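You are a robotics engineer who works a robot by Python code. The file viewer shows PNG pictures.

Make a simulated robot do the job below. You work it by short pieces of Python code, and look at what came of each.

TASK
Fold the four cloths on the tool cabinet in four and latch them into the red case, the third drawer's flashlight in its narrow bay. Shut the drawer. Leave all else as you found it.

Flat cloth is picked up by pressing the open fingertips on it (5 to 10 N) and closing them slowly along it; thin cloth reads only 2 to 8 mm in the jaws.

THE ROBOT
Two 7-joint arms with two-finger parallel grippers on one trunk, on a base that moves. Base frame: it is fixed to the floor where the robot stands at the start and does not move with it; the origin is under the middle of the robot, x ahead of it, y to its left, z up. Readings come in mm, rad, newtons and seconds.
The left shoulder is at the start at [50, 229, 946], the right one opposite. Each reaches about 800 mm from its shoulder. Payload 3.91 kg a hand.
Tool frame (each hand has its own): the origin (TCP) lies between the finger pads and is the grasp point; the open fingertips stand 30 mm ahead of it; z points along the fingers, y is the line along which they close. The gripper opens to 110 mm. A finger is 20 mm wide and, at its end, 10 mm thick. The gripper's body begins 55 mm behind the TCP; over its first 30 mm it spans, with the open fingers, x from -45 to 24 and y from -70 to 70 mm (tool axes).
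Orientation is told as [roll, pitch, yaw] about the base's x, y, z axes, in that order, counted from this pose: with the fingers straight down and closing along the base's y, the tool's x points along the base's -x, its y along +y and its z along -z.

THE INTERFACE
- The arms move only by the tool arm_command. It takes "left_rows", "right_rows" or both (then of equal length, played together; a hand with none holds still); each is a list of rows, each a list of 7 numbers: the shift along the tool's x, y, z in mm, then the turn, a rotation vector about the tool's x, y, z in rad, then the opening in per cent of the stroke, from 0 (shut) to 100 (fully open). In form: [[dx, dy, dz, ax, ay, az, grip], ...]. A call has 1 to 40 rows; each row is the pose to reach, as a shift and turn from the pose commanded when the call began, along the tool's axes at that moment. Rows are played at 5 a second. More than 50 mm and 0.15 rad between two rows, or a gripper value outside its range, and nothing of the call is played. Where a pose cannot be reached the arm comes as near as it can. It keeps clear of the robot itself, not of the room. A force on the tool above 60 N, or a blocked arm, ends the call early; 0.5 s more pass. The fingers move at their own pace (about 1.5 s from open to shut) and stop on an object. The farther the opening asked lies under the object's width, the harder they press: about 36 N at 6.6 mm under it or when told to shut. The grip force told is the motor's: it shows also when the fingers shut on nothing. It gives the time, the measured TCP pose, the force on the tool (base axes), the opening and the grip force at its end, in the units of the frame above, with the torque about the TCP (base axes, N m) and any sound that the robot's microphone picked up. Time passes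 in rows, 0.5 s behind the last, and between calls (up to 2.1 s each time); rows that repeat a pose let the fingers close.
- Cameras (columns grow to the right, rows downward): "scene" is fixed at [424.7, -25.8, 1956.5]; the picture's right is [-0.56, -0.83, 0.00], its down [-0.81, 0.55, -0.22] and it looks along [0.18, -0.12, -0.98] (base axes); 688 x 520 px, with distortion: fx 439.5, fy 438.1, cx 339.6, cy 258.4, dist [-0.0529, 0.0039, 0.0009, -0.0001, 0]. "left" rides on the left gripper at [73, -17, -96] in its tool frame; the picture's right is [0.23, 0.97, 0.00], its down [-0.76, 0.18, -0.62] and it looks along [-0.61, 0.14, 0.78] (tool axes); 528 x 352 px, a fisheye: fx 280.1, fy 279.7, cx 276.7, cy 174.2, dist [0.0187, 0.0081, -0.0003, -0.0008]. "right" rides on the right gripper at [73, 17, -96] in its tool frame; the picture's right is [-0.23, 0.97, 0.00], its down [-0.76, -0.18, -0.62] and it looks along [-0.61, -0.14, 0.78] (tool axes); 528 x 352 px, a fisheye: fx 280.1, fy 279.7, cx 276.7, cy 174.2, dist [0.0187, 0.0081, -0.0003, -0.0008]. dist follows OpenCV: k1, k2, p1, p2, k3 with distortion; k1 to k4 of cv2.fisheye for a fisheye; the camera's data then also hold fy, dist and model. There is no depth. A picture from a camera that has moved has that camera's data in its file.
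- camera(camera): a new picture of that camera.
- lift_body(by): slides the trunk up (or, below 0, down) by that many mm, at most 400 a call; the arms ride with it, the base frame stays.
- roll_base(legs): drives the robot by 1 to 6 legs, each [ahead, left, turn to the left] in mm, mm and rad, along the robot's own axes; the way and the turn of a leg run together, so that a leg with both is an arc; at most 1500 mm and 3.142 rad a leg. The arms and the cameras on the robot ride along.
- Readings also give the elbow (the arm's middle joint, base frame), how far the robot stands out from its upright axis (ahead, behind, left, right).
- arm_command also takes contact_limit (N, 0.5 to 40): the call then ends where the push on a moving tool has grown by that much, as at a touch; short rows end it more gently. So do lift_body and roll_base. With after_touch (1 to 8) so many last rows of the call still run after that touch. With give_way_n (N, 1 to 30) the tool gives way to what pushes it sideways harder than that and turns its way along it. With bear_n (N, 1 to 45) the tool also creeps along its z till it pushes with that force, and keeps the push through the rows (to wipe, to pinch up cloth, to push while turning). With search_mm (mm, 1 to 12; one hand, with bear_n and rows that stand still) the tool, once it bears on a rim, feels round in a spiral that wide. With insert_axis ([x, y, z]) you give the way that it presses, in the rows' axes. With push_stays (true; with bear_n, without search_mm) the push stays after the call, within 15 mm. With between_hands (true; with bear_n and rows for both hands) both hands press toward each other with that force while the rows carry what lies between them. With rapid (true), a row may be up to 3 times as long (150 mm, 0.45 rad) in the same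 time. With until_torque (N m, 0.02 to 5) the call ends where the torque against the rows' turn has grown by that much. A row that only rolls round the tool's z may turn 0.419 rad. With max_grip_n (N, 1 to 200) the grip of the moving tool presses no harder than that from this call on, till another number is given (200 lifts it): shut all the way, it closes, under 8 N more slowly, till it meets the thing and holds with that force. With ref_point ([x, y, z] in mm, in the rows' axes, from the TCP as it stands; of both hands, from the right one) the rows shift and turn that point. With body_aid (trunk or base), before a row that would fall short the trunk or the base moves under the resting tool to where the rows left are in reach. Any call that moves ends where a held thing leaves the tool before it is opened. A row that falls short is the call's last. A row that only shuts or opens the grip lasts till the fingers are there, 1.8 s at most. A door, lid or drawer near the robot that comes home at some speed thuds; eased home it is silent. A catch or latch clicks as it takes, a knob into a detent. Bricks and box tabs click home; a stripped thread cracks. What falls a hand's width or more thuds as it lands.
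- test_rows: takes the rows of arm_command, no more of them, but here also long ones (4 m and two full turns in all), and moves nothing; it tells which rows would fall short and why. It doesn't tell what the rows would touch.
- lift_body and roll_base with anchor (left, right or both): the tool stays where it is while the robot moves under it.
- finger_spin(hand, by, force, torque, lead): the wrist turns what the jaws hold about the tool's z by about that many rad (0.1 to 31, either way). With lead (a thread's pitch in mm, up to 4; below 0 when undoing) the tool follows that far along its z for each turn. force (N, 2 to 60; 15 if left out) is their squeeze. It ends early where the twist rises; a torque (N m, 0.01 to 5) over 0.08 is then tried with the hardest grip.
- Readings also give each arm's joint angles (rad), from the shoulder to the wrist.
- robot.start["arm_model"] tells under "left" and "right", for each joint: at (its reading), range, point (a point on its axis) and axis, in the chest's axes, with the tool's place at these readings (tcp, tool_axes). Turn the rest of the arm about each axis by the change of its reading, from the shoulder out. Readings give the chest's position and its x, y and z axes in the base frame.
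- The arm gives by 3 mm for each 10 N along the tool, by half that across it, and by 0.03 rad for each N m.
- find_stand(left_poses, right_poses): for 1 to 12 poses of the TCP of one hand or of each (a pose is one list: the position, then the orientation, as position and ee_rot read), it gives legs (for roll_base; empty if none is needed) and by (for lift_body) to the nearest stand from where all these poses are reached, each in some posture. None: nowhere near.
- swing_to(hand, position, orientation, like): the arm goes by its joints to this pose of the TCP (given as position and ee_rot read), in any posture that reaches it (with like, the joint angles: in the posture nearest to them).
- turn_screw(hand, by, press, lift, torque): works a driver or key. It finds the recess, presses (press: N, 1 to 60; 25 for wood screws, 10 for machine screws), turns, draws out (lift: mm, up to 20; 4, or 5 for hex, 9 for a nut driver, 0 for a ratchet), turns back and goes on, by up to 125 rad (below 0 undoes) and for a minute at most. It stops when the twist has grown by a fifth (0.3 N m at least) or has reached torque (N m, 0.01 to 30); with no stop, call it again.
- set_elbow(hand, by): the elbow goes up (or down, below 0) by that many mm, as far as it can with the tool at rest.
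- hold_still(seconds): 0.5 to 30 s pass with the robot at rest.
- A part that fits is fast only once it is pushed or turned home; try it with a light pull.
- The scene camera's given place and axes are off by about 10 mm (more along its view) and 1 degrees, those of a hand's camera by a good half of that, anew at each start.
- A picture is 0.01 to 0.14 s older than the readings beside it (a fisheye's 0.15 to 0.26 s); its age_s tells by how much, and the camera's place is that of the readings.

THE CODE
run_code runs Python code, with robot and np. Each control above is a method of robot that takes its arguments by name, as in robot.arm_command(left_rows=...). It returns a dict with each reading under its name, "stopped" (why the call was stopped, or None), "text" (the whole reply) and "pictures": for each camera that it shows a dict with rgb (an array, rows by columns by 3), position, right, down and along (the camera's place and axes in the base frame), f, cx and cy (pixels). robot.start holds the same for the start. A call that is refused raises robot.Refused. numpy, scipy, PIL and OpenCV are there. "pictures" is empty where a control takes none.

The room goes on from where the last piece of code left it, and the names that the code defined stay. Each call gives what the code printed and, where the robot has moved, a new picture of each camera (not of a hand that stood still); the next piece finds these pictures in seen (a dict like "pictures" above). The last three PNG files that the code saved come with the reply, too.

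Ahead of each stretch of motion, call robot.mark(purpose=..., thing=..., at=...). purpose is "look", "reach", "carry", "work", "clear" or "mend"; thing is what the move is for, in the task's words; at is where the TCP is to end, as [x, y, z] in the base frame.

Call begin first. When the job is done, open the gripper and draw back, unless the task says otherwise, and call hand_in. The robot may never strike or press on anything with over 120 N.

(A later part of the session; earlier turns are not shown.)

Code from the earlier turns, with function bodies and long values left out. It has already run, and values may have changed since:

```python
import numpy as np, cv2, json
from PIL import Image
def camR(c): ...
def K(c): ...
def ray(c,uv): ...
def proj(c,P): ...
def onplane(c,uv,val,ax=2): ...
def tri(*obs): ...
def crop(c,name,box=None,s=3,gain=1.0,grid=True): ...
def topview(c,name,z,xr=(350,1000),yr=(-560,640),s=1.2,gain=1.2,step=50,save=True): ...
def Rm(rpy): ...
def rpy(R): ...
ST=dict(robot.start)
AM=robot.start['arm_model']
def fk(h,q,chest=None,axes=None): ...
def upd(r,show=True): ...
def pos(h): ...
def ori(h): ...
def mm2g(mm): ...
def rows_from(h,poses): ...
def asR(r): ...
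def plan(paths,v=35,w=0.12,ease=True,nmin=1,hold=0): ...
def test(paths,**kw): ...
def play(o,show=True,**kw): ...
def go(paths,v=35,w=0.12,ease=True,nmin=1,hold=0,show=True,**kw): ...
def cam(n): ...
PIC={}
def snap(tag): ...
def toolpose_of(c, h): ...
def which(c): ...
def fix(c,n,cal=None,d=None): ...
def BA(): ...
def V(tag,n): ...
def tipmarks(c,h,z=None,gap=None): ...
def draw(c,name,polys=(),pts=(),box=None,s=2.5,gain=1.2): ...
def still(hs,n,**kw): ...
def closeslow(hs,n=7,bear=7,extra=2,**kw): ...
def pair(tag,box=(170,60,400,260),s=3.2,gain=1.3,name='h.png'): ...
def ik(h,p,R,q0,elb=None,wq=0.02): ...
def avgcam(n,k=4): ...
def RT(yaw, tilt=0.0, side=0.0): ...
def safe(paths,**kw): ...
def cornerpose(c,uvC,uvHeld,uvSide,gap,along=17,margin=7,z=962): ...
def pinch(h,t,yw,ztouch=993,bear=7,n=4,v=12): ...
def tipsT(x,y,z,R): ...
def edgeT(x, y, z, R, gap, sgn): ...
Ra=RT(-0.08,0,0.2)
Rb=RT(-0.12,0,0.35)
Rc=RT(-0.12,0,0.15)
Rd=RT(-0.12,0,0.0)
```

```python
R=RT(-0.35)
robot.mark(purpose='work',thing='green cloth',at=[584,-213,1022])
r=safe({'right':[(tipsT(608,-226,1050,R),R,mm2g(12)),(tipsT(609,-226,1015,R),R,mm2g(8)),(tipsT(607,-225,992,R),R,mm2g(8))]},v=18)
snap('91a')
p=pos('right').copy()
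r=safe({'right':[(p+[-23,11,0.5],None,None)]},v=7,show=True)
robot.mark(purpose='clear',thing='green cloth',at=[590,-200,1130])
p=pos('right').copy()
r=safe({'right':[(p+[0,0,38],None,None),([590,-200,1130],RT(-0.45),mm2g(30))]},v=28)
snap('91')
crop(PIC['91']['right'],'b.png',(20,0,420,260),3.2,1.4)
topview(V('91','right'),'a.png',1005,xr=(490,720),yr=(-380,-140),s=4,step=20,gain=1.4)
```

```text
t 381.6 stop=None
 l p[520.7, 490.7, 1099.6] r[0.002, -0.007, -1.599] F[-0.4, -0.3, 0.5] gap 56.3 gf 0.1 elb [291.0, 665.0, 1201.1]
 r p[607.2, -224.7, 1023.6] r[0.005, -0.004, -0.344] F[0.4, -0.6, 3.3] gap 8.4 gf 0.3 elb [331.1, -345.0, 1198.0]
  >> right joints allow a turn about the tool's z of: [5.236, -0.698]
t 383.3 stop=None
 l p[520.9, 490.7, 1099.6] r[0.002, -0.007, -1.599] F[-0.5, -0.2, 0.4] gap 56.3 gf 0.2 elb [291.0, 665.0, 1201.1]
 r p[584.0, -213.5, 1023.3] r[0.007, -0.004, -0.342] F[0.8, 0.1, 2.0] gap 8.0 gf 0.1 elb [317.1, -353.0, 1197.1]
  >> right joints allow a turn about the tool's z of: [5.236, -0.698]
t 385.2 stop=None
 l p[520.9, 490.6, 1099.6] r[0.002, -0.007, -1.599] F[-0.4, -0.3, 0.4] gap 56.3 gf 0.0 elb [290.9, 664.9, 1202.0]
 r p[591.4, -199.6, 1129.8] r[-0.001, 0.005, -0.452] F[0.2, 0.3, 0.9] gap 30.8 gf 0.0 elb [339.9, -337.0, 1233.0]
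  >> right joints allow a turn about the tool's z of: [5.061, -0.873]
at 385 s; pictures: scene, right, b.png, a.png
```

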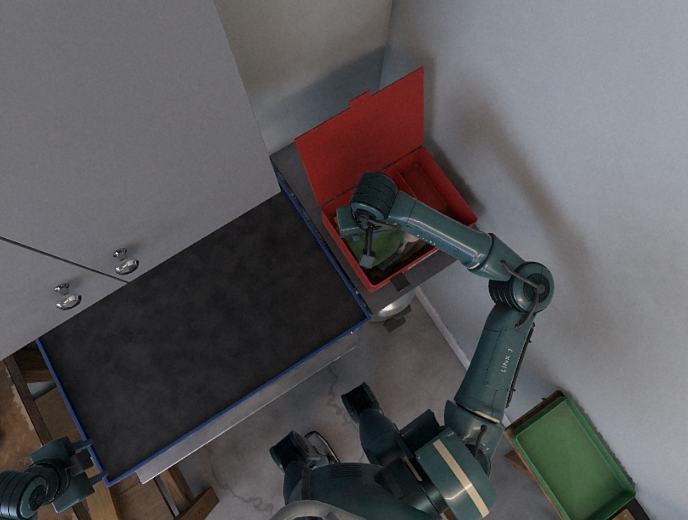

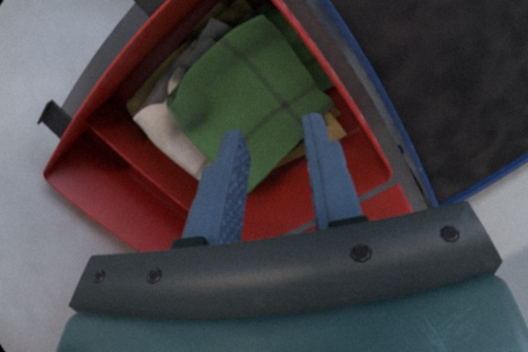

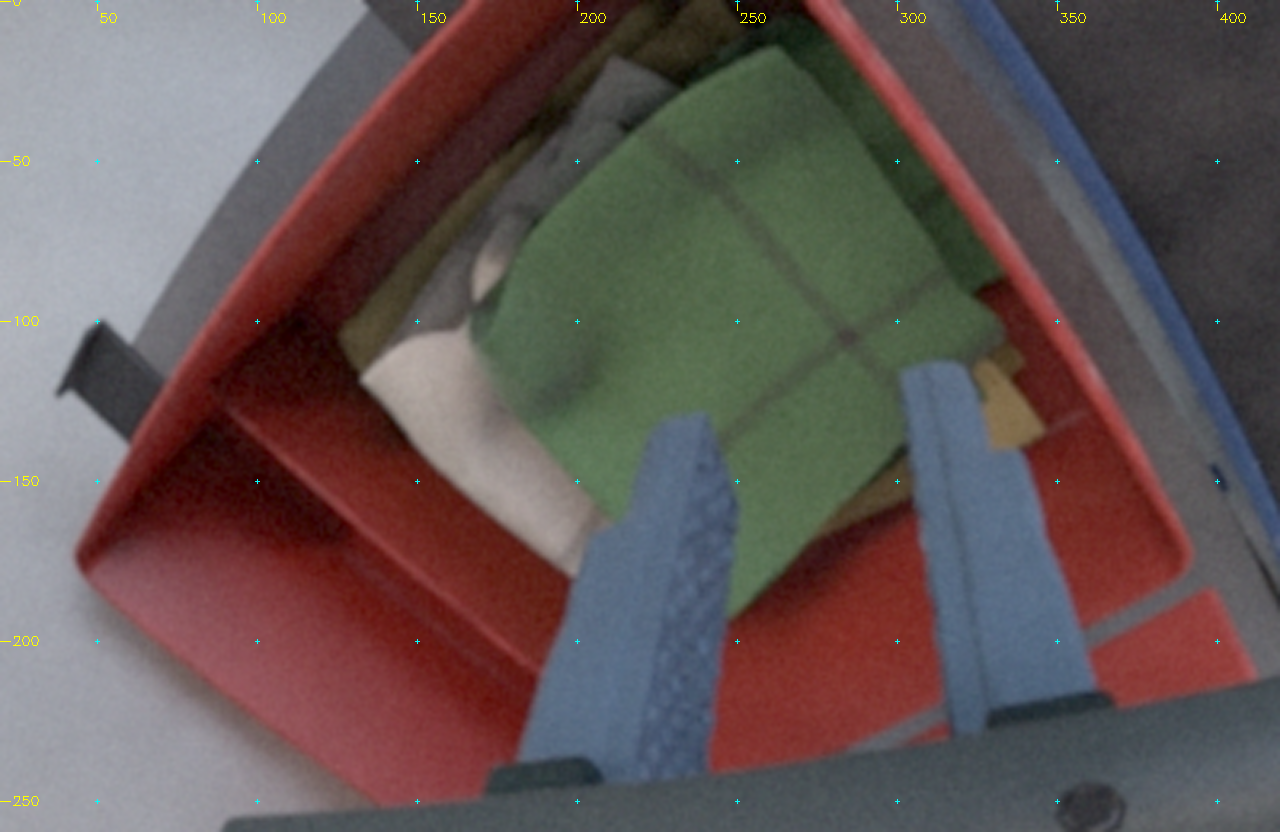

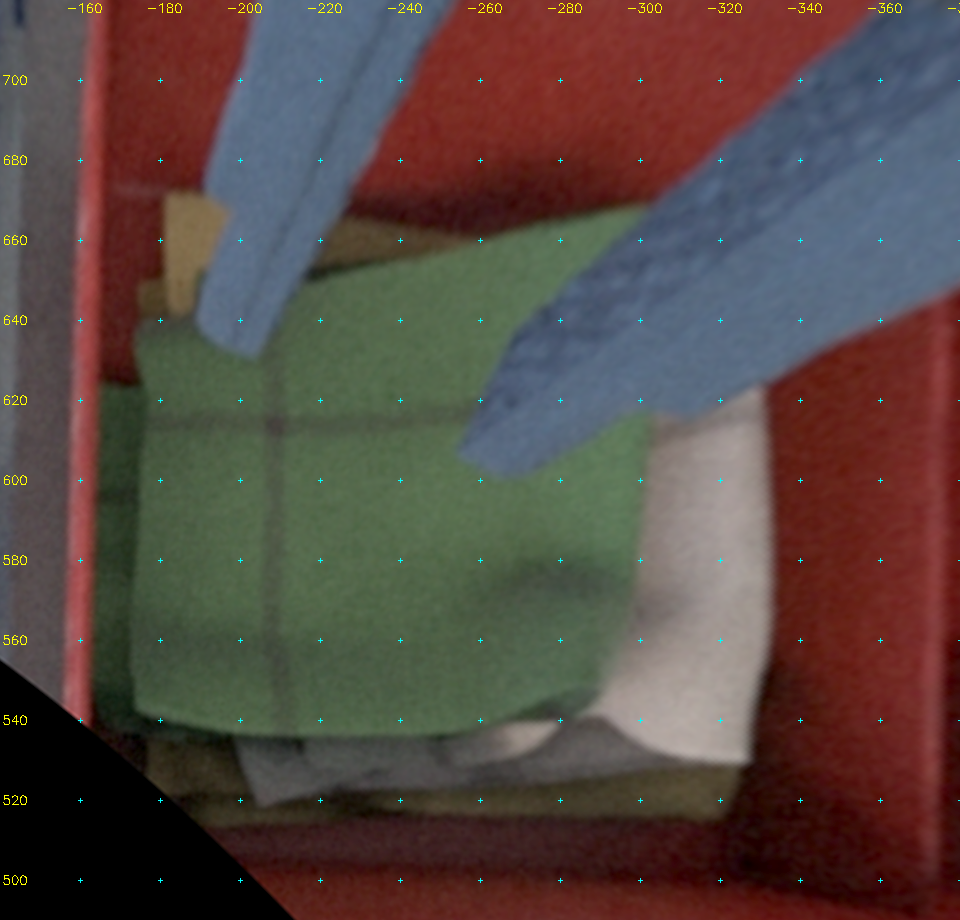

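```python
def sheet(items,name,s=1.3,cols=3,gain=1.2):
    A=[]
    for tg,n in items:
        a=(255*(PIC[tg][n]['rgb']/255.)**(1/gain)).astype(np.uint8)
        a=cv2.resize(a,(int(528*s),int(352*s)),interpolation=cv2.INTER_CUBIC).copy()
        cv2.putText(a,tg+n[0],(5,20),0,0.7,(255,255,0),2);A.append(a)
    while len(A)%cols: A.append(np.zeros_like(A[0]))
    Image.fromarray(np.vstack([np.hstack(A[i:i+cols]) for i in range(0,len(A),cols)])).save(name)
sheet([(t,n) for t in('0','1','2') for n in('left','right')],'a.png',1.45,2)
crop(PIC['0']['scene'],'b.png',None,2,1.2)
crop(PIC['91']['scene'],'c.png',(240,280,688,520),3.2,1.4)
print(robot.start['text'] if 'text' in robot.start else robot.start.keys())
```

```text
t: 0.0
left_position: [372.2, 381.5, 875.5]
left_ee_rot: [0.0, 0.007, 0.009]
left_wrist_force: [0.0, 0.0, 0.0]
left_torque: [0.0, 0.0, 0.0]
left_finger_gap: 109.9
left_finger_force: 0.1
left_joint angles: [-0.283, 1.962, 0.44, 1.944, 1.972, -1.56, 0.518]
left_elbow: [102.9, 511.7, 1063.0]
right_position: [350.4, -53.9, 920.6]
right_ee_rot: [0.003, 0.0, -0.007]
right_wrist_force: [0.0, 0.0, 0.0]
right_torque: [0.0, 0.0, 0.0]
right_finger_gap: 109.9
right_finger_force: 0.1
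right_joint angles: [1.981, 0.461, -1.471, 1.913, -1.126, 1.7, -1.632]
right_elbow: [311.9, -349.1, 1062.9]
trunk travel left (down, up): [-166.0, 337.0]
robot x, y, heading: [-3.4, -0.4, -0.003]
stands out: [420.0, 300.0, 580.0, 400.0]
chest position: [0.0, -0.1, 946.6]
chest axes: [[1.0, 0.0, 0.0], [0.0, 1.0, 0.0], [0.0, 0.0, 1.0]]
at 385 s; pictures: a.png, b.png, c.png
```

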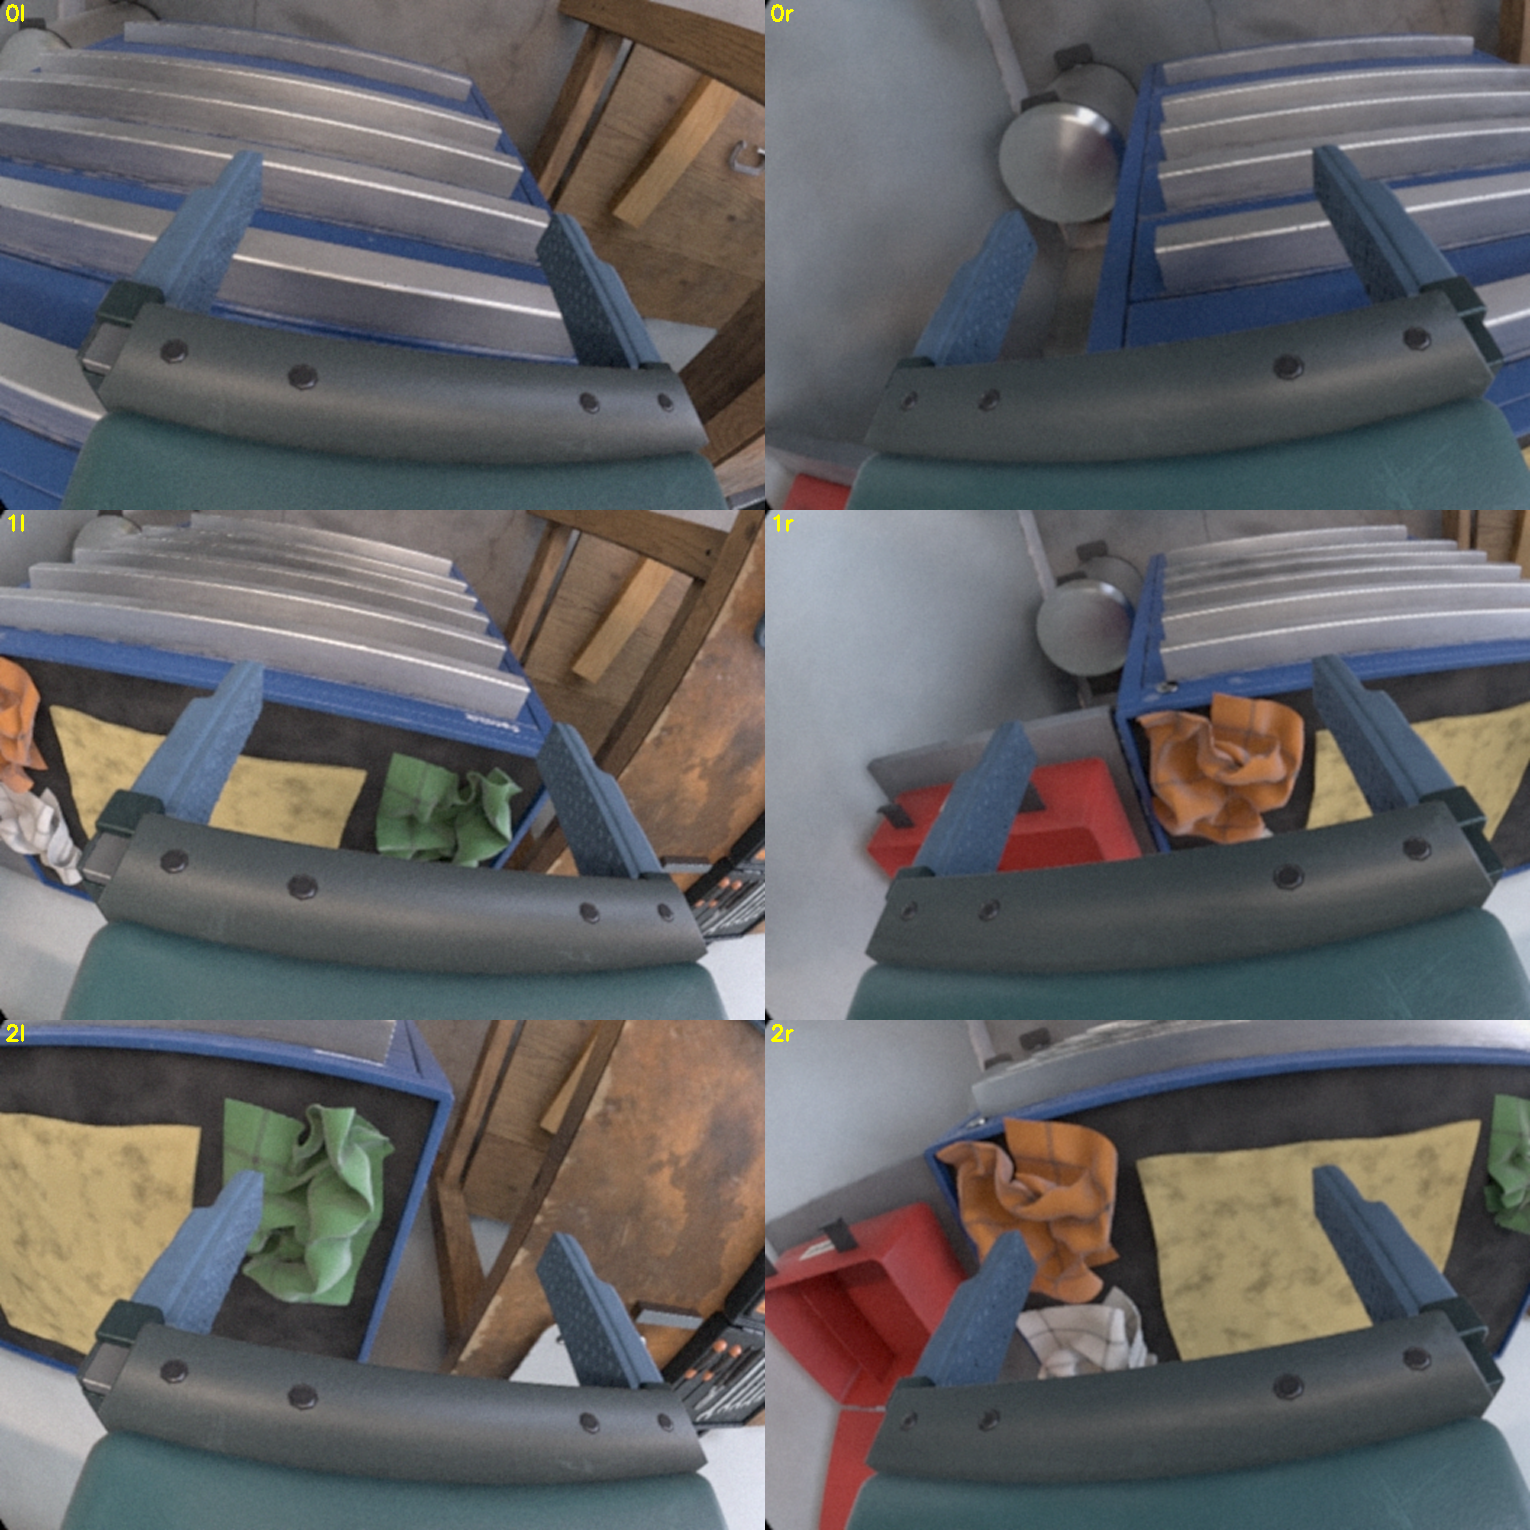

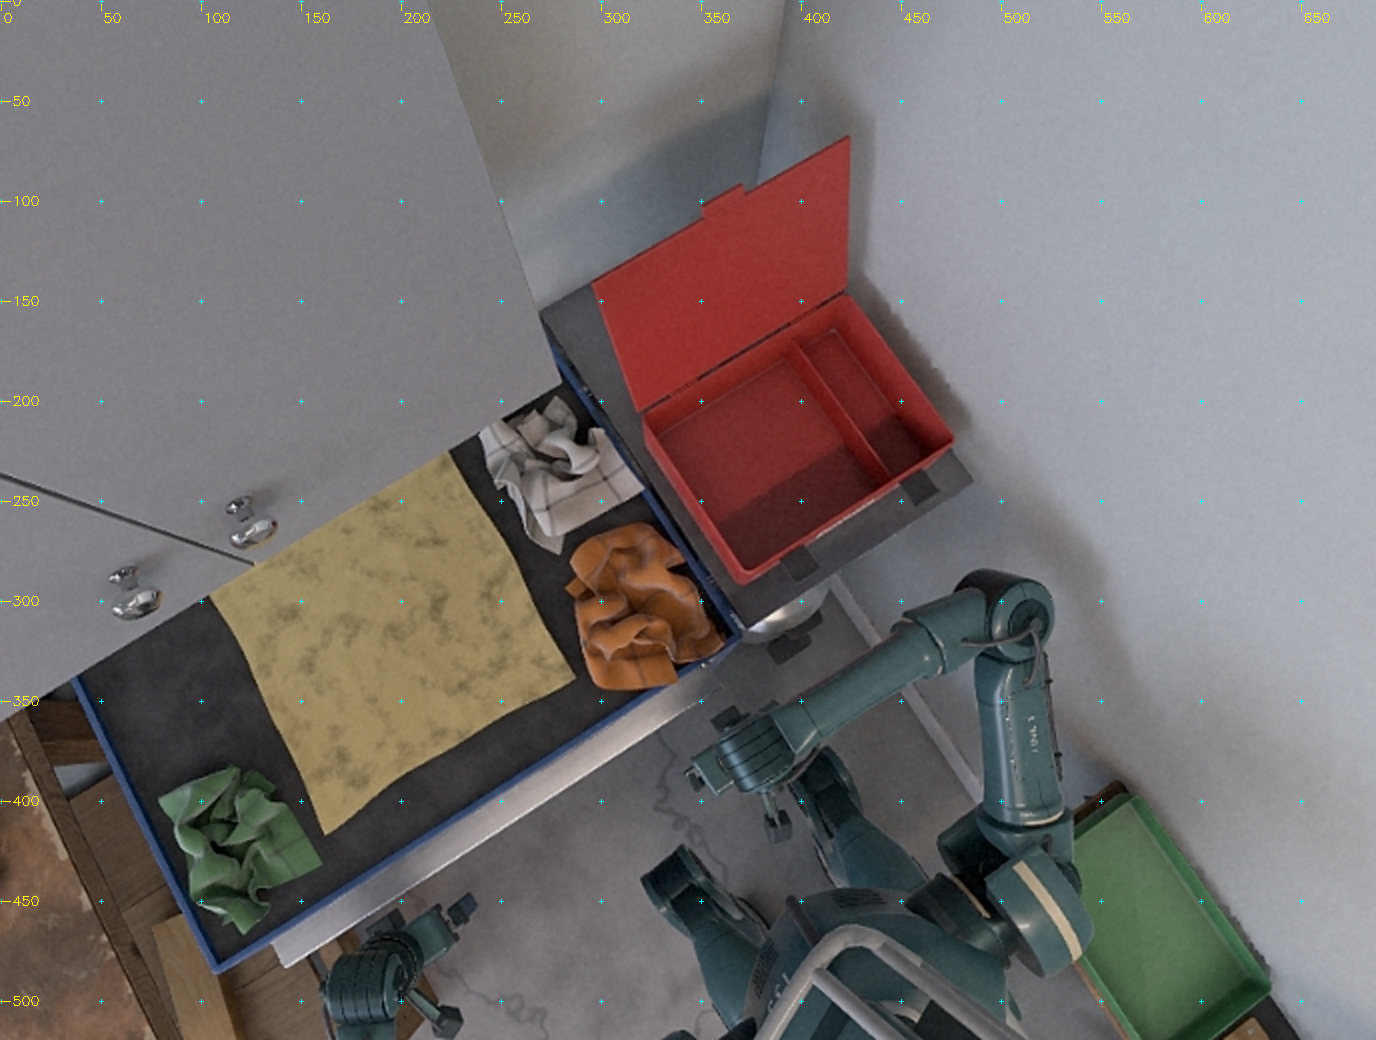

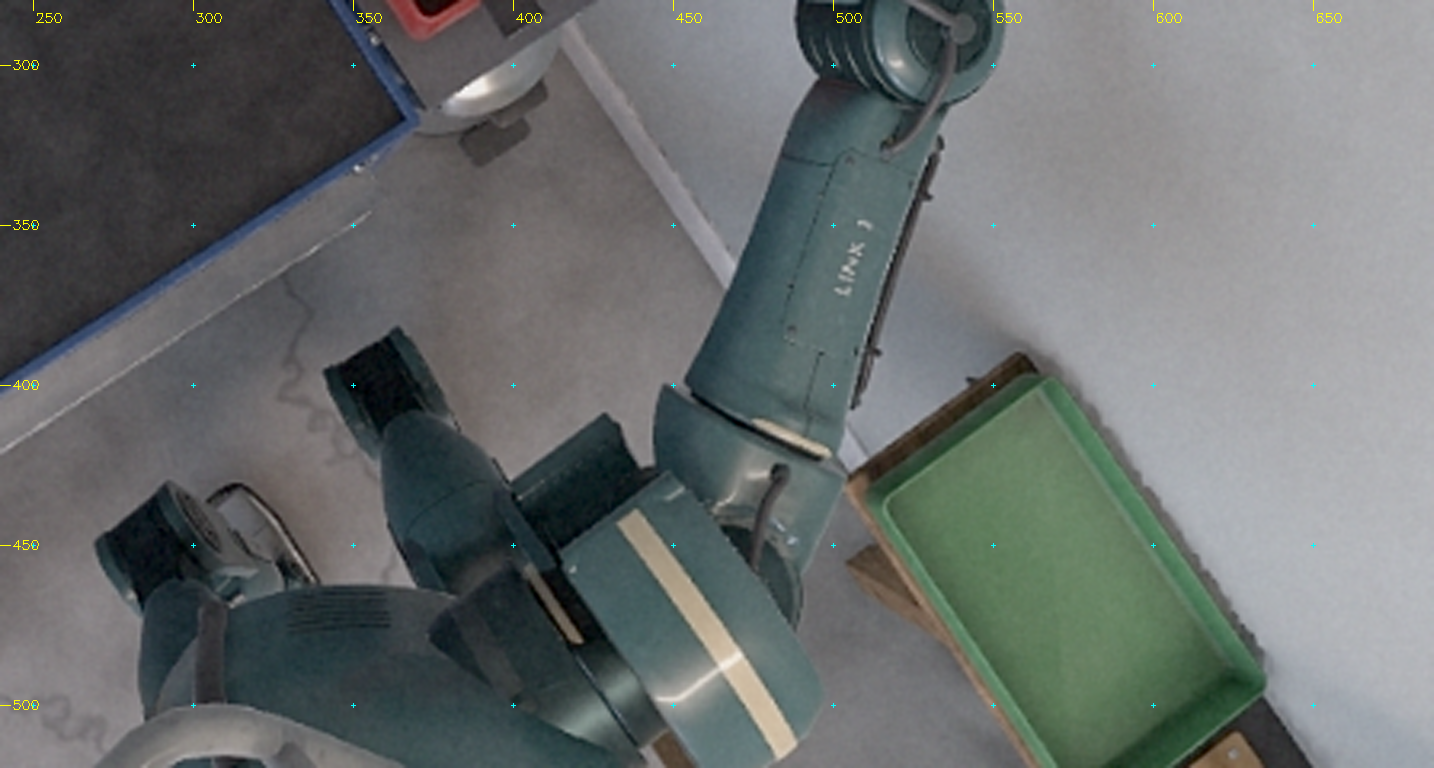

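```python
crop(PIC['85']['left'],'a.png',(0,0,260,330),3.6,1.4)
crop(PIC['81']['left'],'b.png',(0,0,330,330),3.6,1.4)
crop(PIC['0']['right'],'c.png',(230,20,400,250),5,1.3)
for tg in('85','81'): print(V(tg,'left')['position'])
```

```text
[ 501.818  567.227 1194.766]
[ 439.994  522.492 1111.507]
at 385 s; pictures: a.png, b.png, c.png
```

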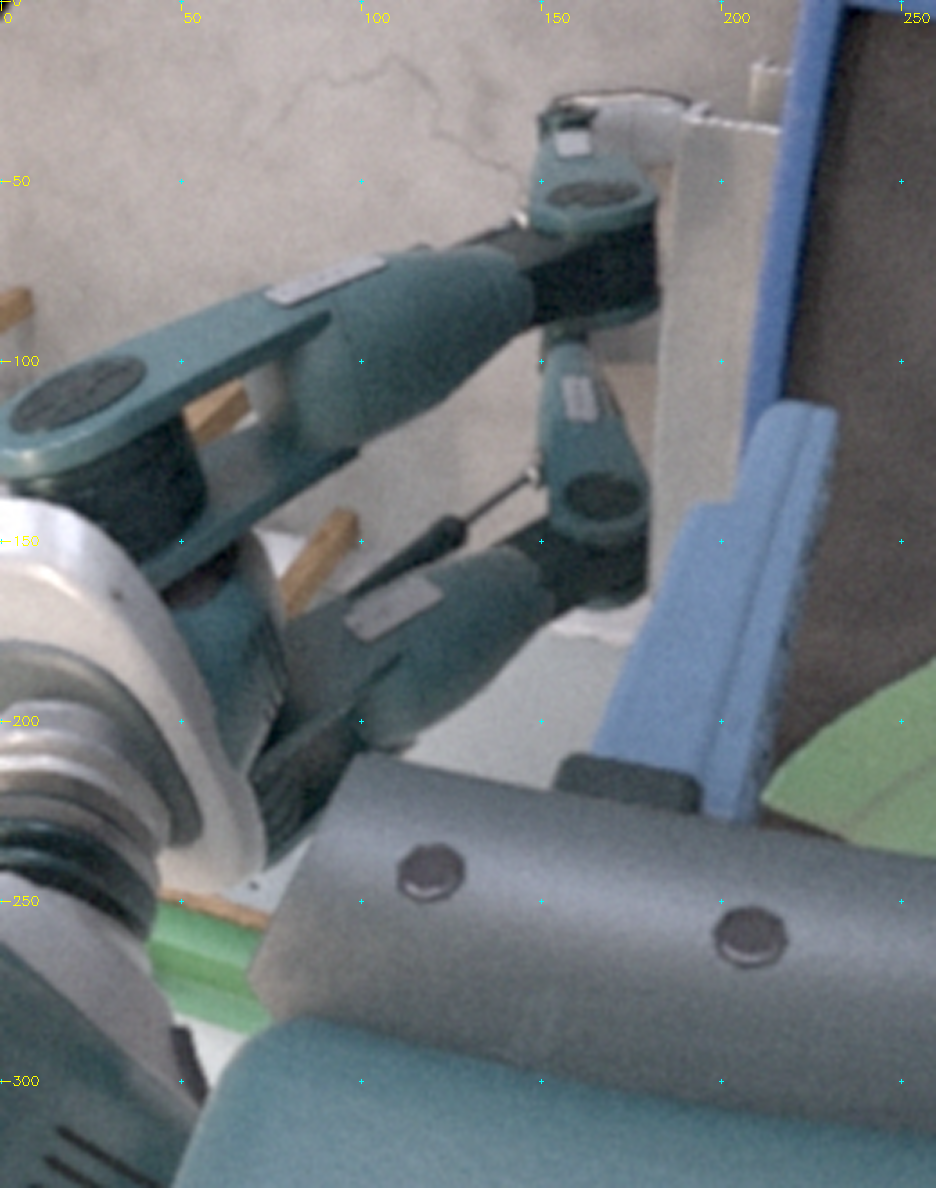

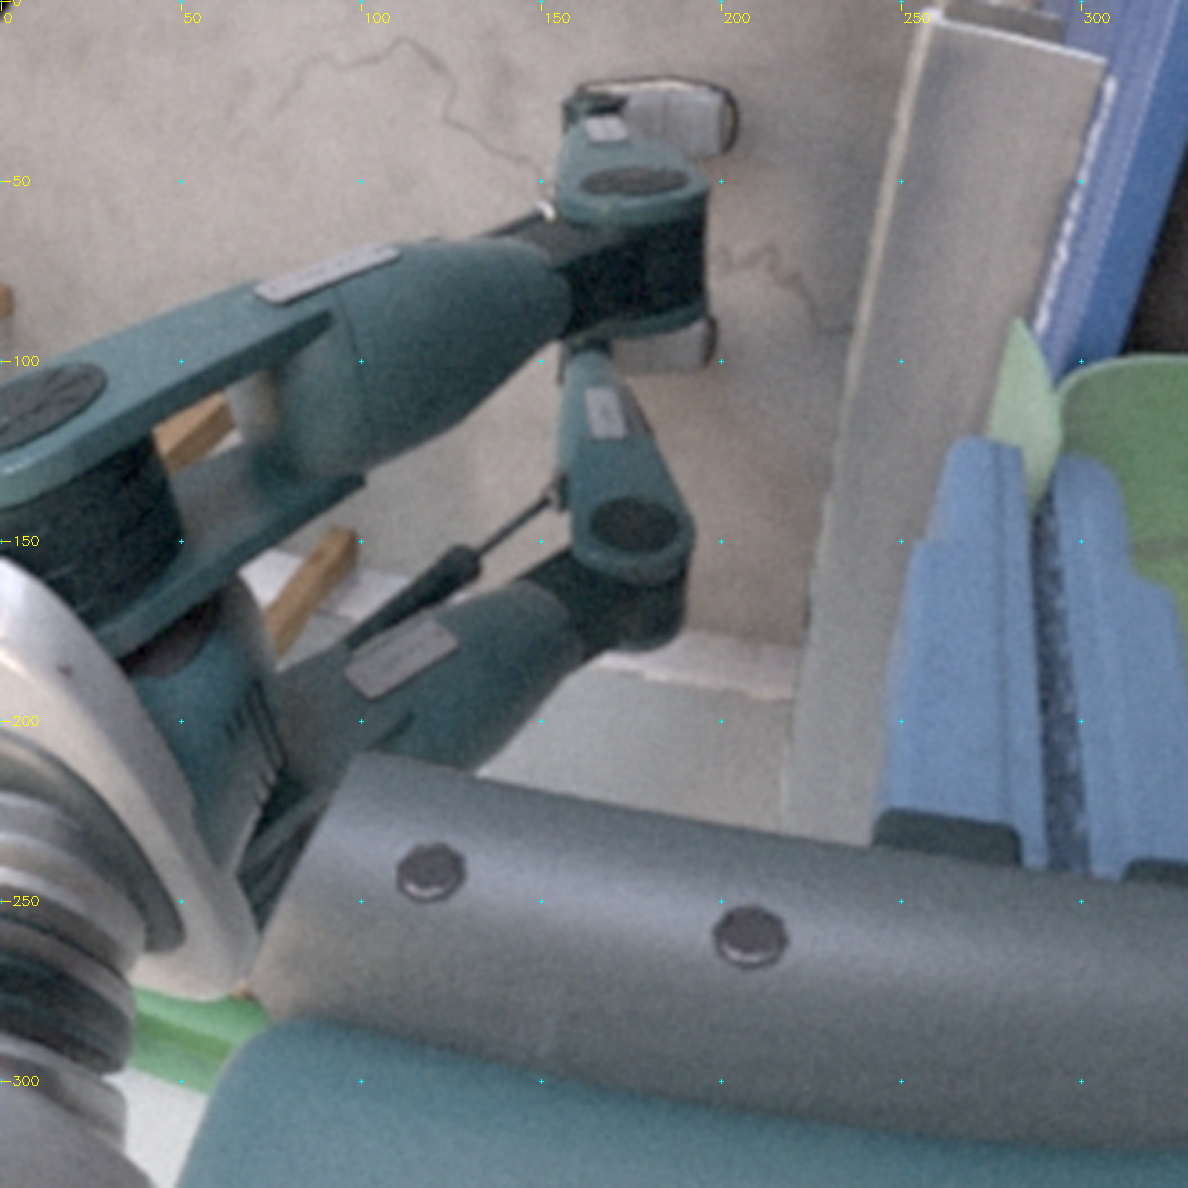

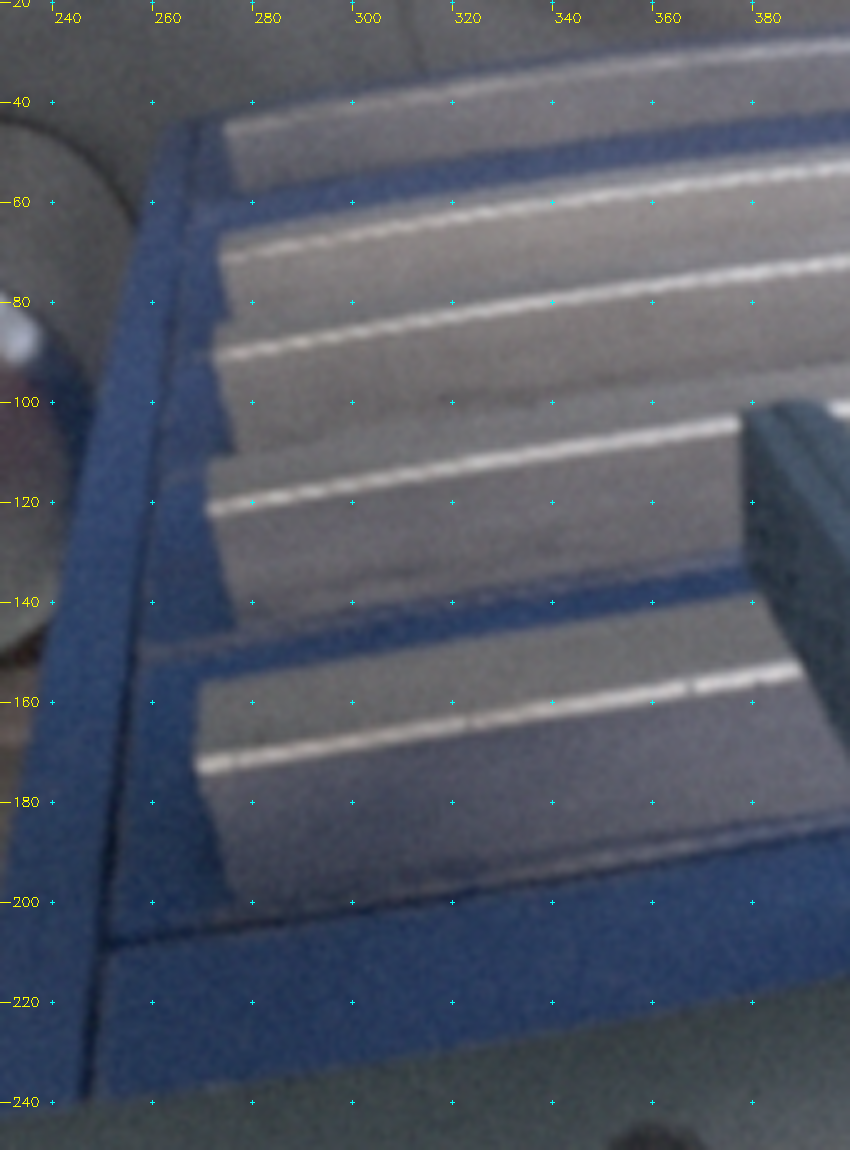

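```python
cA=V('85','left');cB=V('81','left')
print('knee cap',tri((cA,(164.5,53.3)),(cB,(175.5,49.5))))
print('r knee cap',tri((cA,(167,137)),(cB,(175.5,145))))
print('hip cap',tri((cA,(21.5,108.5)),(cB,(7,112.5))))
print('plate thigh',tri((cA,(90,77)),(cB,(90.5,76))))
print('screw pelvis',tri((cA,(32,165)),(cB,(18.3,185.5))))
for yv in (270,290,310):
    print(yv,'knee',onplane(cA,(164.5,53.3),yv,1),'knee front',onplane(cA,(182,56),yv,1),'hip',onplane(cA,(21.5,108.5),yv,1))
print('pelvis front',onplane(cA,(73,225),149,1),onplane(cA,(79,185),149,1),onplane(cB,(72,262),149,1),onplane(cB,(80,205),149,1))
c0=V('0','right')
for nm,uv in (('H2 top edge',(268.5,172.5)),('H2 lip low',(269.3,156)),('H3 top edge',(270.6,121.5)),('H3 lip low',(271.3,111.5)),('H4',(272,90.5)),('H4 low',(273,84))):
    print(nm,onplane(c0,uv,416,0))
print('H2 plate back',onplane(c0,(276.5,199.5),833), 'H3',onplane(c0,(276.5,145),736))
print('drawer seams',onplane(c0,(250.5,208.5),452,0),onplane(c0,(258,151),452,0),onplane(c0,(262,115),452,0),onplane(c0,(265,91),452,0))
# tray
cs=V('91','scene')
for z in (600,700,750,800,850): print(z,[onplane(cs,uv,z)[:2].round() for uv in ((558,389),(504,432),(568,396),(634,494))])
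```

```text
knee cap (array([226.3, 328.5, 430.5]), [1.1, 1.1])
r knee cap (array([230.3,  34.2, 421.1]), [0.4, 0.4])
hip cap (array([ 33.2, 320.4, 802.3]), [0.5, 0.5])
plate thigh (array([ 42.6, 281.7, 542.4]), [1.0, 1.0])
screw pelvis (array([142. , 279.2, 910.1]), [1.0, 1.0])
270 knee [160.763 270.    246.837] knee front [230.112 270.    258.623] hip [-63.792 270.    721.023]
290 knee [183.712 290.    310.622] knee front [248.395 290.    321.615] hip [-25.733 290.    752.9  ]
310 knee [206.661 310.    374.407] knee front [266.678 310.    384.607] hip [ 12.326 310.    784.778]
pelvis front [191.477 149.    918.134] [147.717 149.    813.302] [199.066 149.    927.739] [155.205 149.    813.084]
H2 top edge [416.    -75.353 832.067]
H2 lip low [416.    -75.296 807.697]
H3 top edge [416.    -75.634 739.784]
H3 lip low [416.    -75.382 713.927]
H4 [416.    -75.869 644.003]
H4 low [416.    -74.853 617.359]
H2 plate back [446.869 -75.878 833.   ] H3 [449.91  -77.068 736.   ]
drawer seams [ 452.    -101.959  833.705] [ 452.    -100.303  737.667] [ 452.    -100.203  640.047] [452.    -99.705 541.211]
600 [array([ -38., -499.]), array([ -41., -287.]), array([ -72., -511.]), array([-404., -496.])]
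700 [array([  -4., -464.]), array([  -7., -268.]), array([ -35., -475.]), array([-344., -462.])]
750 [array([  13., -447.]), array([  10., -258.]), array([ -17., -458.]), array([-313., -444.])]
800 [array([  30., -429.]), array([  27., -249.]), array([   1., -440.]), array([-283., -427.])]
850 [array([  47., -412.]), array([  44., -239.]), array([  19., -422.]), array([-253., -410.])]
at 385 s; pictures: none, as the robot has not moved
```

```python
crop(PIC['1']['left'],'a.png',(290,0,528,352),3.4,1.3)
crop(PIC['2']['left'],'b.png',(250,0,528,352),3.4,1.3)
crop(PIC['91']['scene'],'c.png',(0,330,260,520),5,1.4)
for tg in('0','1','2'): print(V(tg,'left')['position'])
print({k:(v if k!='joints' else None) for k,v in robot.start['arm_model']['left'].items()} if isinstance(robot.start['arm_model']['left'],dict) else robot.start['arm_model']['left'])
```

```text
[297.818 360.024 972.107]
[ 297.716  359.925 1231.908]
[ 418.33   512.417 1231.219]
{'at': [-0.28292, 1.9621, 0.44052, 1.94447, 1.97187, -1.56032, 0.51906], 'range': [[-1.15192, 2.96706], [-0.40143, 2.56563], [-2.56563, 2.56563], [0.03491, 2.51327], [-2.86234, 2.86234], [-2.00713, 2.00713], [-3.00197, 3.00197]], 'point': [[50.0, 164.6, 0.0], [50.0, 229.0, 0.0], [59.9, 315.0, 34.1], [102.6, 512.3, 116.1], [195.4, 481.4, 122.2], [373.4, 381.7, 118.9], [373.0, 381.6, 63.9]], 'axis': [[0.0, -1.0, 0.0], [0.9603, 0.0, -0.2791], [-0.1065, -0.9244, -0.3663], [0.1761, 0.345, -0.9219], [-0.8722, 0.4889, 0.0163], [-0.4889, -0.8723, 0.0036], [0.0068, 0.0003, 1.0]], 'slides': [False, False, False, False, False, False, False], 'tcp': [372.1, 381.6, -71.1], 'tool_axes': [[-0.9999, -0.0082, 0.0068], [-0.0082, 1.0, -0.0003], [-0.0068, -0.0003, -1.0]]}
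at 385 s; pictures: a.png, b.png, c.png
```

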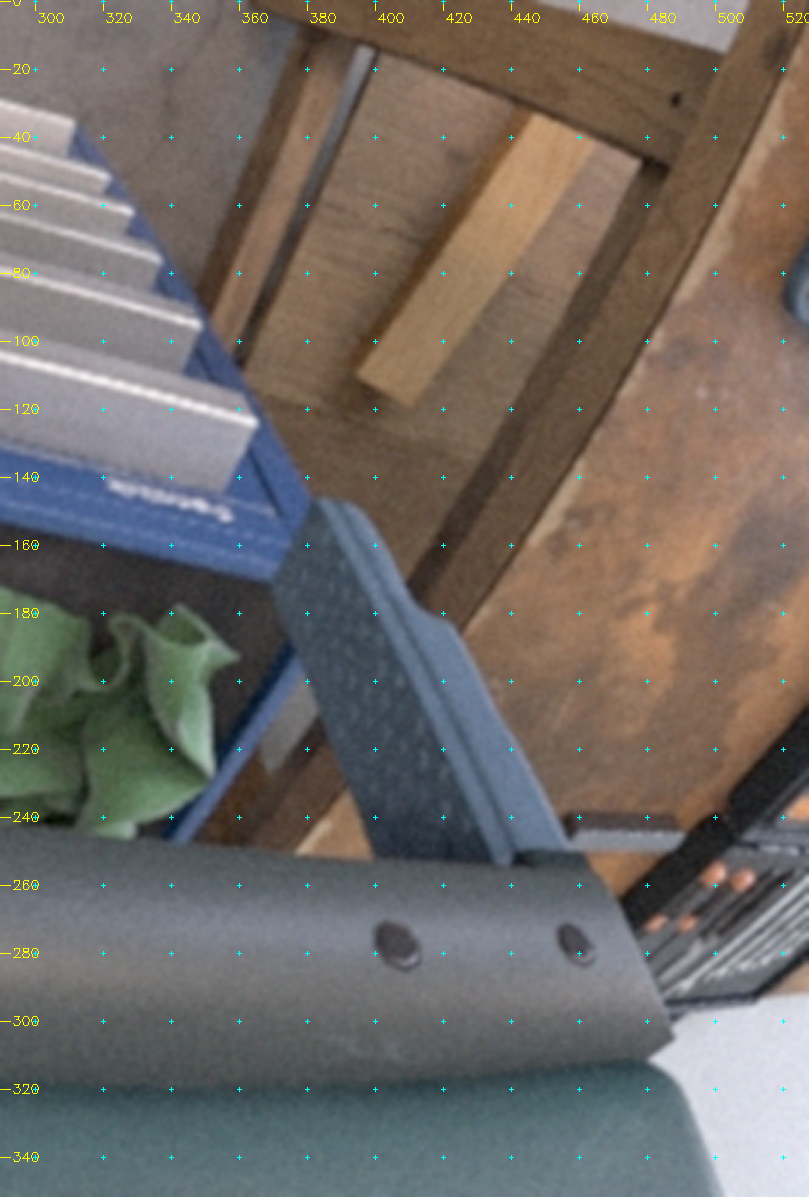

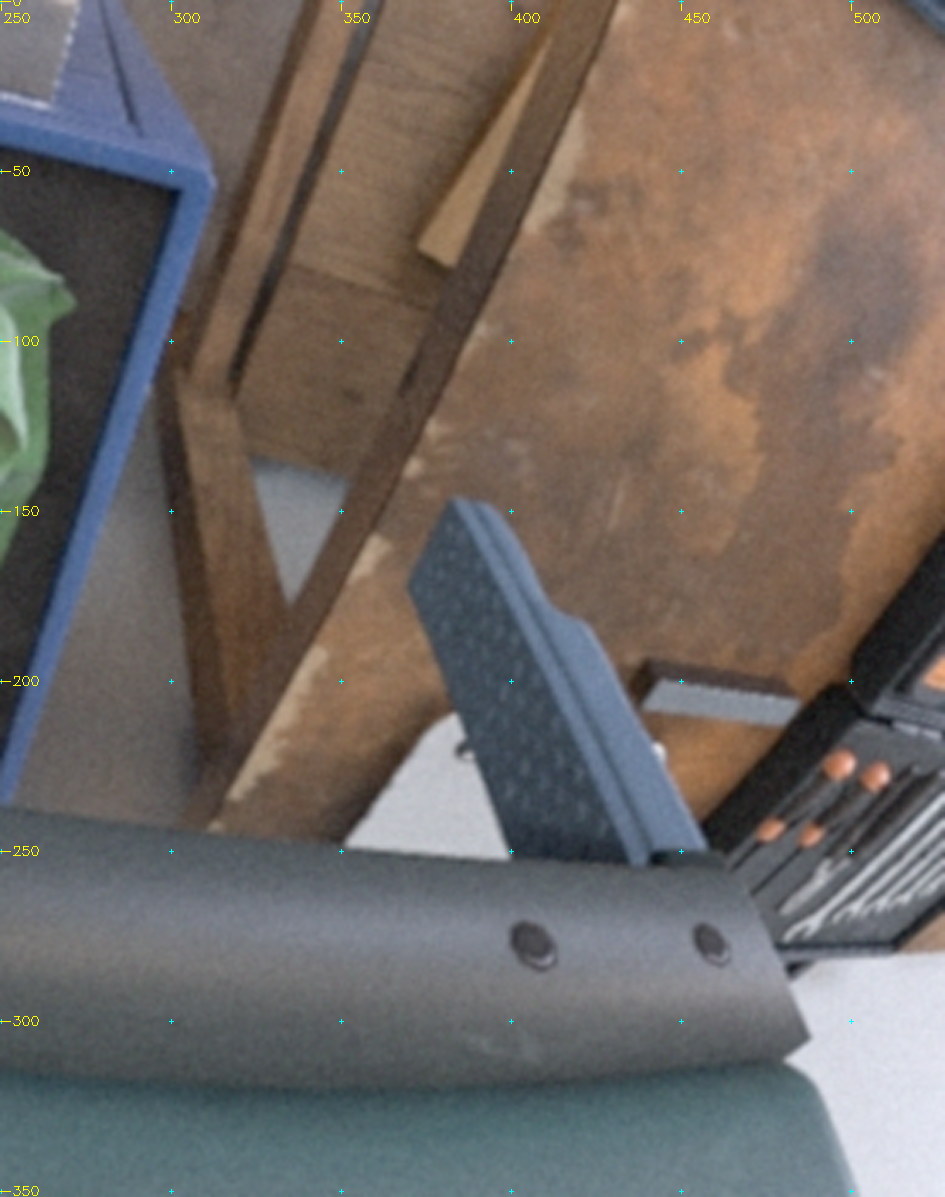

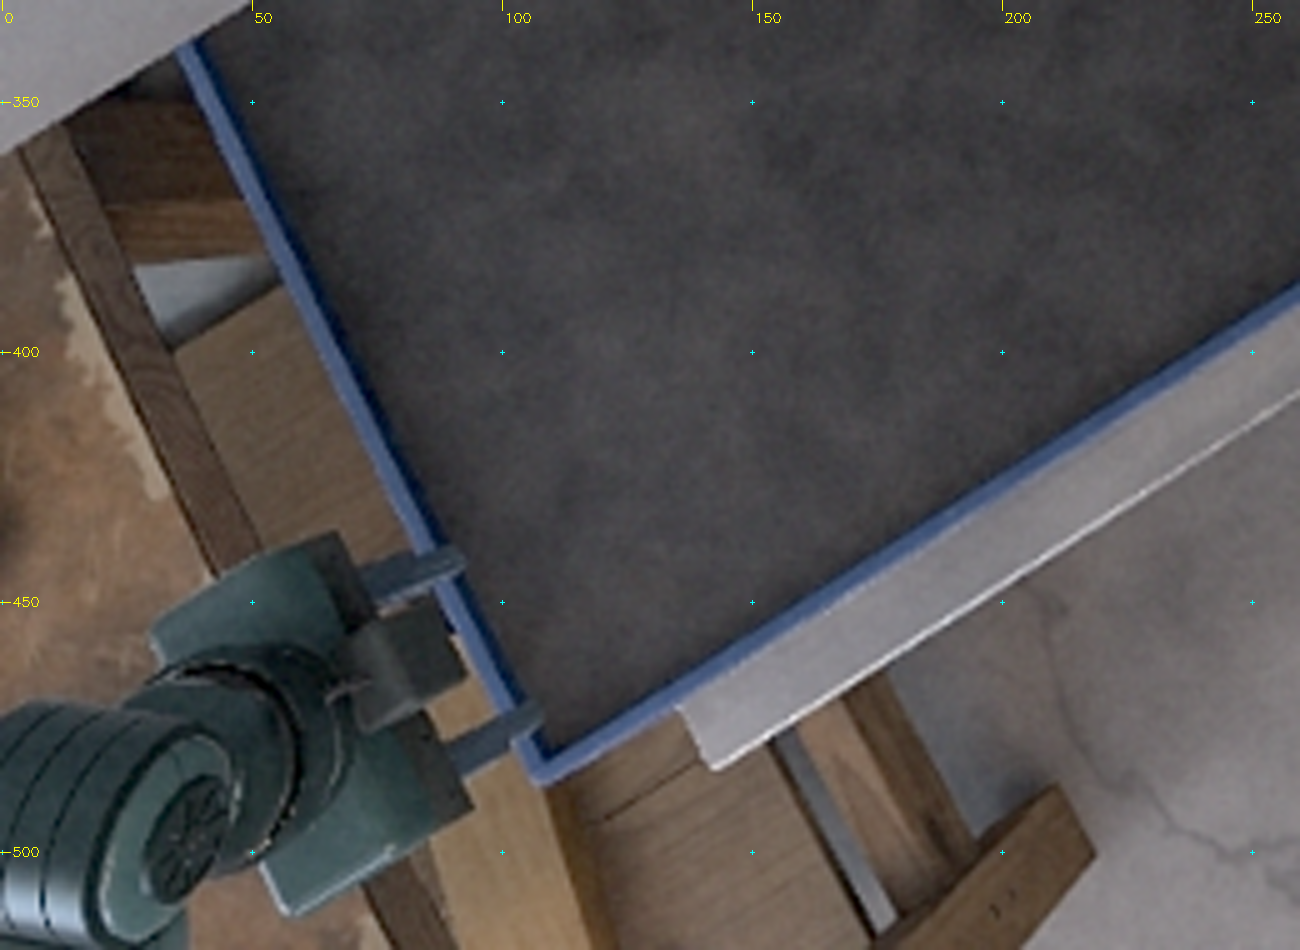

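```python
cs=V('91','scene');c2=V('2','left');c1=V('1','left')
print('bench edge mark',tri((cs,(12.5,386.5)),(c2,(343,192))), tri((cs,(31,429)),(c2,(362,160))))
print('leg foot',onplane(cs,(211,487),0),onplane(cs,(219,500),0))
for z in (850,880,910): print(z,onplane(c1,(505,55),z),onplane(c1,(440,160),z),onplane(cs,(43,445),z),onplane(c1,(527,15),z))
def RH(az,pitch=0.,cam='left'):
    # level hand; az: heading of the fingers (rad, + to the left); pitch>0 fingers down; camera to the hand's left or right
    zz=np.array([np.cos(az)*np.cos(pitch),np.sin(az)*np.cos(pitch),-np.sin(pitch)])
    xx=np.array([-np.sin(az),np.cos(az),0.])*(1 if cam=='left' else -1)
    return np.stack([xx,np.cross(zz,xx),zz],1)
qL=np.array(ST['left_joint angles'])
rng=np.random.default_rng(0)
for camside in('left','right'):
  for az in(0,-0.4):
    for P in([425,440,724],[230,445,724]):
        sols=[]
        for k in range(14):
            q0=qL if k==0 else rng.uniform(np.array(AM['left']['range'])[:,0],np.array(AM['left']['range'])[:,1])
            q,e,er,pts=ik('left',np.array(P,float),RH(az,0,camside),q0,wq=0.002)
            if e<1 and er<0.01: sols.append((np.abs(q-qL).sum(),q,pts[3]))
        sols.sort(key=lambda s:s[0])
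        print(camside,az,P,len(sols))
        for s in sols[:2]: print('    ',s[1].round(2),s[2].round())
```

```text
bench edge mark (array([872.6, 818.6, 676.8]), [12.3, 12.3]) (array([722.6, 791. , 734.3]), [8.4, 8.4])
leg foot [270.053 746.989   0.   ] [207.832 745.879   0.   ]
850 [264.897 738.944 850.   ] [490.688 721.827 850.   ] [647.035 714.161 850.   ] [182.995 748.758 850.   ]
880 [267.475 709.171 880.   ] [475.53  693.398 880.   ] [640.997 694.198 880.   ] [192.007 718.214 880.   ]
910 [270.053 679.398 910.   ] [460.371 664.97  910.   ] [634.96  674.235 910.   ] [201.018 687.67  910.   ]
left 0 [425, 440, 724] 9
     [ 0.57  0.74 -2.25  1.47 -1.13 -1.78  1.03] [288. 577. 986.]
     [ 0.08  0.85 -1.49  1.47 -1.53 -1.42  0.94] [190. 598. 976.]
left 0 [230, 445, 724] 9
     [-0.51  0.79 -1.19  1.39  1.22  1.63 -2.12] [ 63. 585. 989.]
     [-0.01  0.78 -1.99  1.39 -1.5  -1.99  0.97] [160. 584. 962.]
left -0.4 [425, 440, 724] 9
     [ 0.01  0.94 -1.33  1.38  1.13  1.17 -1.88] [177. 618. 996.]
     [ 0.34  0.94 -1.83  1.38 -1.76 -1.36  1.2 ] [ 230.  618. 1005.]
left -0.4 [230, 445, 724] 12
     [-0.33  0.93 -1.43  1.33  1.04  1.57 -2.  ] [ 107.  616. 1004.]
     [-0.55  0.88 -1.06  1.33  0.85  1.45 -1.91] [  67.  607. 1011.]
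right 0 [425, 440, 724] 13
     [ 0.72  0.61 -2.55  1.47 -0.91 -1.93 -2.01] [329. 548. 988.]
     [-0.39 -0.38  0.72  1.47  2.08 -0.97 -0.8 ] [ 75. 276. 918.]
right 0 [230, 445, 724] 10
     [-0.73 -0.38  0.8   1.4   2.32 -1.34 -0.92] [-14. 277. 967.]
     [-0.26  0.82 -1.58  1.4  -1.72 -1.8  -2.17] [111. 592. 977.]
right -0.4 [425, 440, 724] 13
     [-0.29 -0.23  0.82  1.38  1.8  -1.33 -0.57] [ 96. 324. 899.]
     [-0.5   0.11  0.3   1.38  2.39 -0.97 -0.8 ] [ 39. 420. 917.]
right -0.4 [230, 445, 724] 11
     [-0.62 -0.25  0.95  1.33  1.99 -1.65 -0.75] [  4. 317. 940.]
     [-0.7  -0.19  0.79  1.33  2.13 -1.56 -0.8 ] [-16. 335. 951.]
at 385 s; pictures: none, as the robot has not moved
```

```python
print(qL)
def trypath(h,wp,**kw):
    o=plan({h:wp},**kw)
    rows=rows_from(h,o[h])
    r=robot.test_rows(**{h+'_rows':rows[:40]})
    return len(rows),r['text'][:300]
g=mm2g(60)
for az in(0,-0.25):
  for pitch in(0,0.25):
    E=RH(az,pitch,'left')
    wp=[([390,470,1075],RH(az*0.3,1.45,'left'),g),([330,440,930],RH(az*0.7,0.95,'left'),g),([335,430,790],RH(az,0.4+pitch*0.5,'left'),g),([365,425,724],E,g),([415,425,724],E,g),([215,430,724],E,g)]
    print(az,pitch,trypath('left',wp,v=45,w=0.14))
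# joint-linear path
qE,e,er,pts=ik('left',np.array([355,425,726.]),RH(-0.2,0,'left'),np.array([0.01,0.94,-1.33,1.38,1.13,1.17,-1.88]),wq=0.002)
print(qE.round(2),e,er)
for s in np.linspace(0,1,11):
    t,Rt_,pts=fk('left',qL+(qE-qL)*s); print(round(s,1),(t+30*Rt_[:,2]).round(),Rt_[:,2].round(2),pts[3].round(),pts[5].round())
```

```text
[ 1.581  1.229 -1.272  1.932  1.691 -1.854 -0.881]
0 0 (32, 'left hand would fall short: row 6, 7, 8, 9, 10, 11, 12, 13, 14, 15, 16, 17, 18, 19, 20, 21, 22, 23, 24, 25, 26, 27, 28, 29, 30, 31, 32 (row 6: joint 4 at its end (1 is at the shoulder); short by 14.0 mm and 0.052 rad; another posture of the arm reaches the last pose; with body_aid the robot looks fo')
0 0.25 (29, 'left hand would fall short: row 6, 7, 8, 9, 10, 11, 12, 13, 14, 15, 16, 17, 18, 19, 20, 21, 22, 23, 24, 25, 26, 27, 28, 29 (row 6: joint 4 at its end (1 is at the shoulder); short by 15.0 mm and 0.052 rad; another posture of the arm reaches the last pose; with body_aid the robot looks for a place fr')
-0.25 0 (32, 'left hand would fall short: row 6, 7, 8, 9, 10, 11, 12, 13, 14, 15, 16, 17, 18, 19, 20, 21, 22, 23, 24, 25, 26, 27, 28, 29, 30, 31, 32 (row 6: joint 4 at its end (1 is at the shoulder); short by 14.0 mm and 0.052 rad; another posture of the arm reaches the last pose; with body_aid the robot looks fo')
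-0.25 0.25 (29, 'left hand would fall short: row 6, 7, 8, 9, 10, 11, 12, 13, 14, 15, 16, 17, 18, 19, 20, 21, 22, 23, 24, 25, 26, 27, 28, 29 (row 6: joint 4 at its end (1 is at the shoulder); short by 14.0 mm and 0.052 rad; another posture of the arm reaches the last pose; with body_aid the robot looks for a place fr')
[-0.19  0.89 -1.29  1.48  1.27  1.34 -2.11] 5.777825607922685e-07 4.903387318078577e-09
0.0 [ 521.  490. 1069.] [-0.   -0.01 -1.  ] [ 291.  665. 1202.] [ 521.  492. 1289.]
0.1 [ 563.  449. 1009.] [ 0.09 -0.19 -0.98] [ 300.  661. 1179.] [ 544.  490. 1225.]
0.2 [596. 412. 953.] [ 0.19 -0.35 -0.92] [ 304.  656. 1153.] [ 554.  489. 1155.]
0.3 [617. 383. 900.] [ 0.3  -0.47 -0.83] [ 303.  651. 1125.] [ 551.  487. 1082.]
0.4 [627. 364. 851.] [ 0.42 -0.55 -0.72] [ 296.  646. 1097.] [ 534.  484. 1009.]
0.5 [623. 354. 807.] [ 0.55 -0.58 -0.6 ] [ 282.  640. 1069.] [502. 482. 940.]
0.6 [604. 353. 770.] [ 0.67 -0.57 -0.48] [ 263.  634. 1044.] [457. 479. 876.]
0.7 [570. 361. 742.] [ 0.78 -0.52 -0.35] [ 237.  628. 1022.] [399. 475. 820.]
0.8 [522. 375. 724.] [ 0.87 -0.44 -0.23] [ 207.  622. 1004.] [330. 471. 775.]
0.9 [459. 395. 718.] [ 0.94 -0.33 -0.11] [173. 615. 993.] [253. 467. 743.]
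1.0 [384. 419. 726.] [ 0.98 -0.2   0.  ] [135. 607. 987.] [169. 463. 726.]
at 385 s; pictures: scene
```

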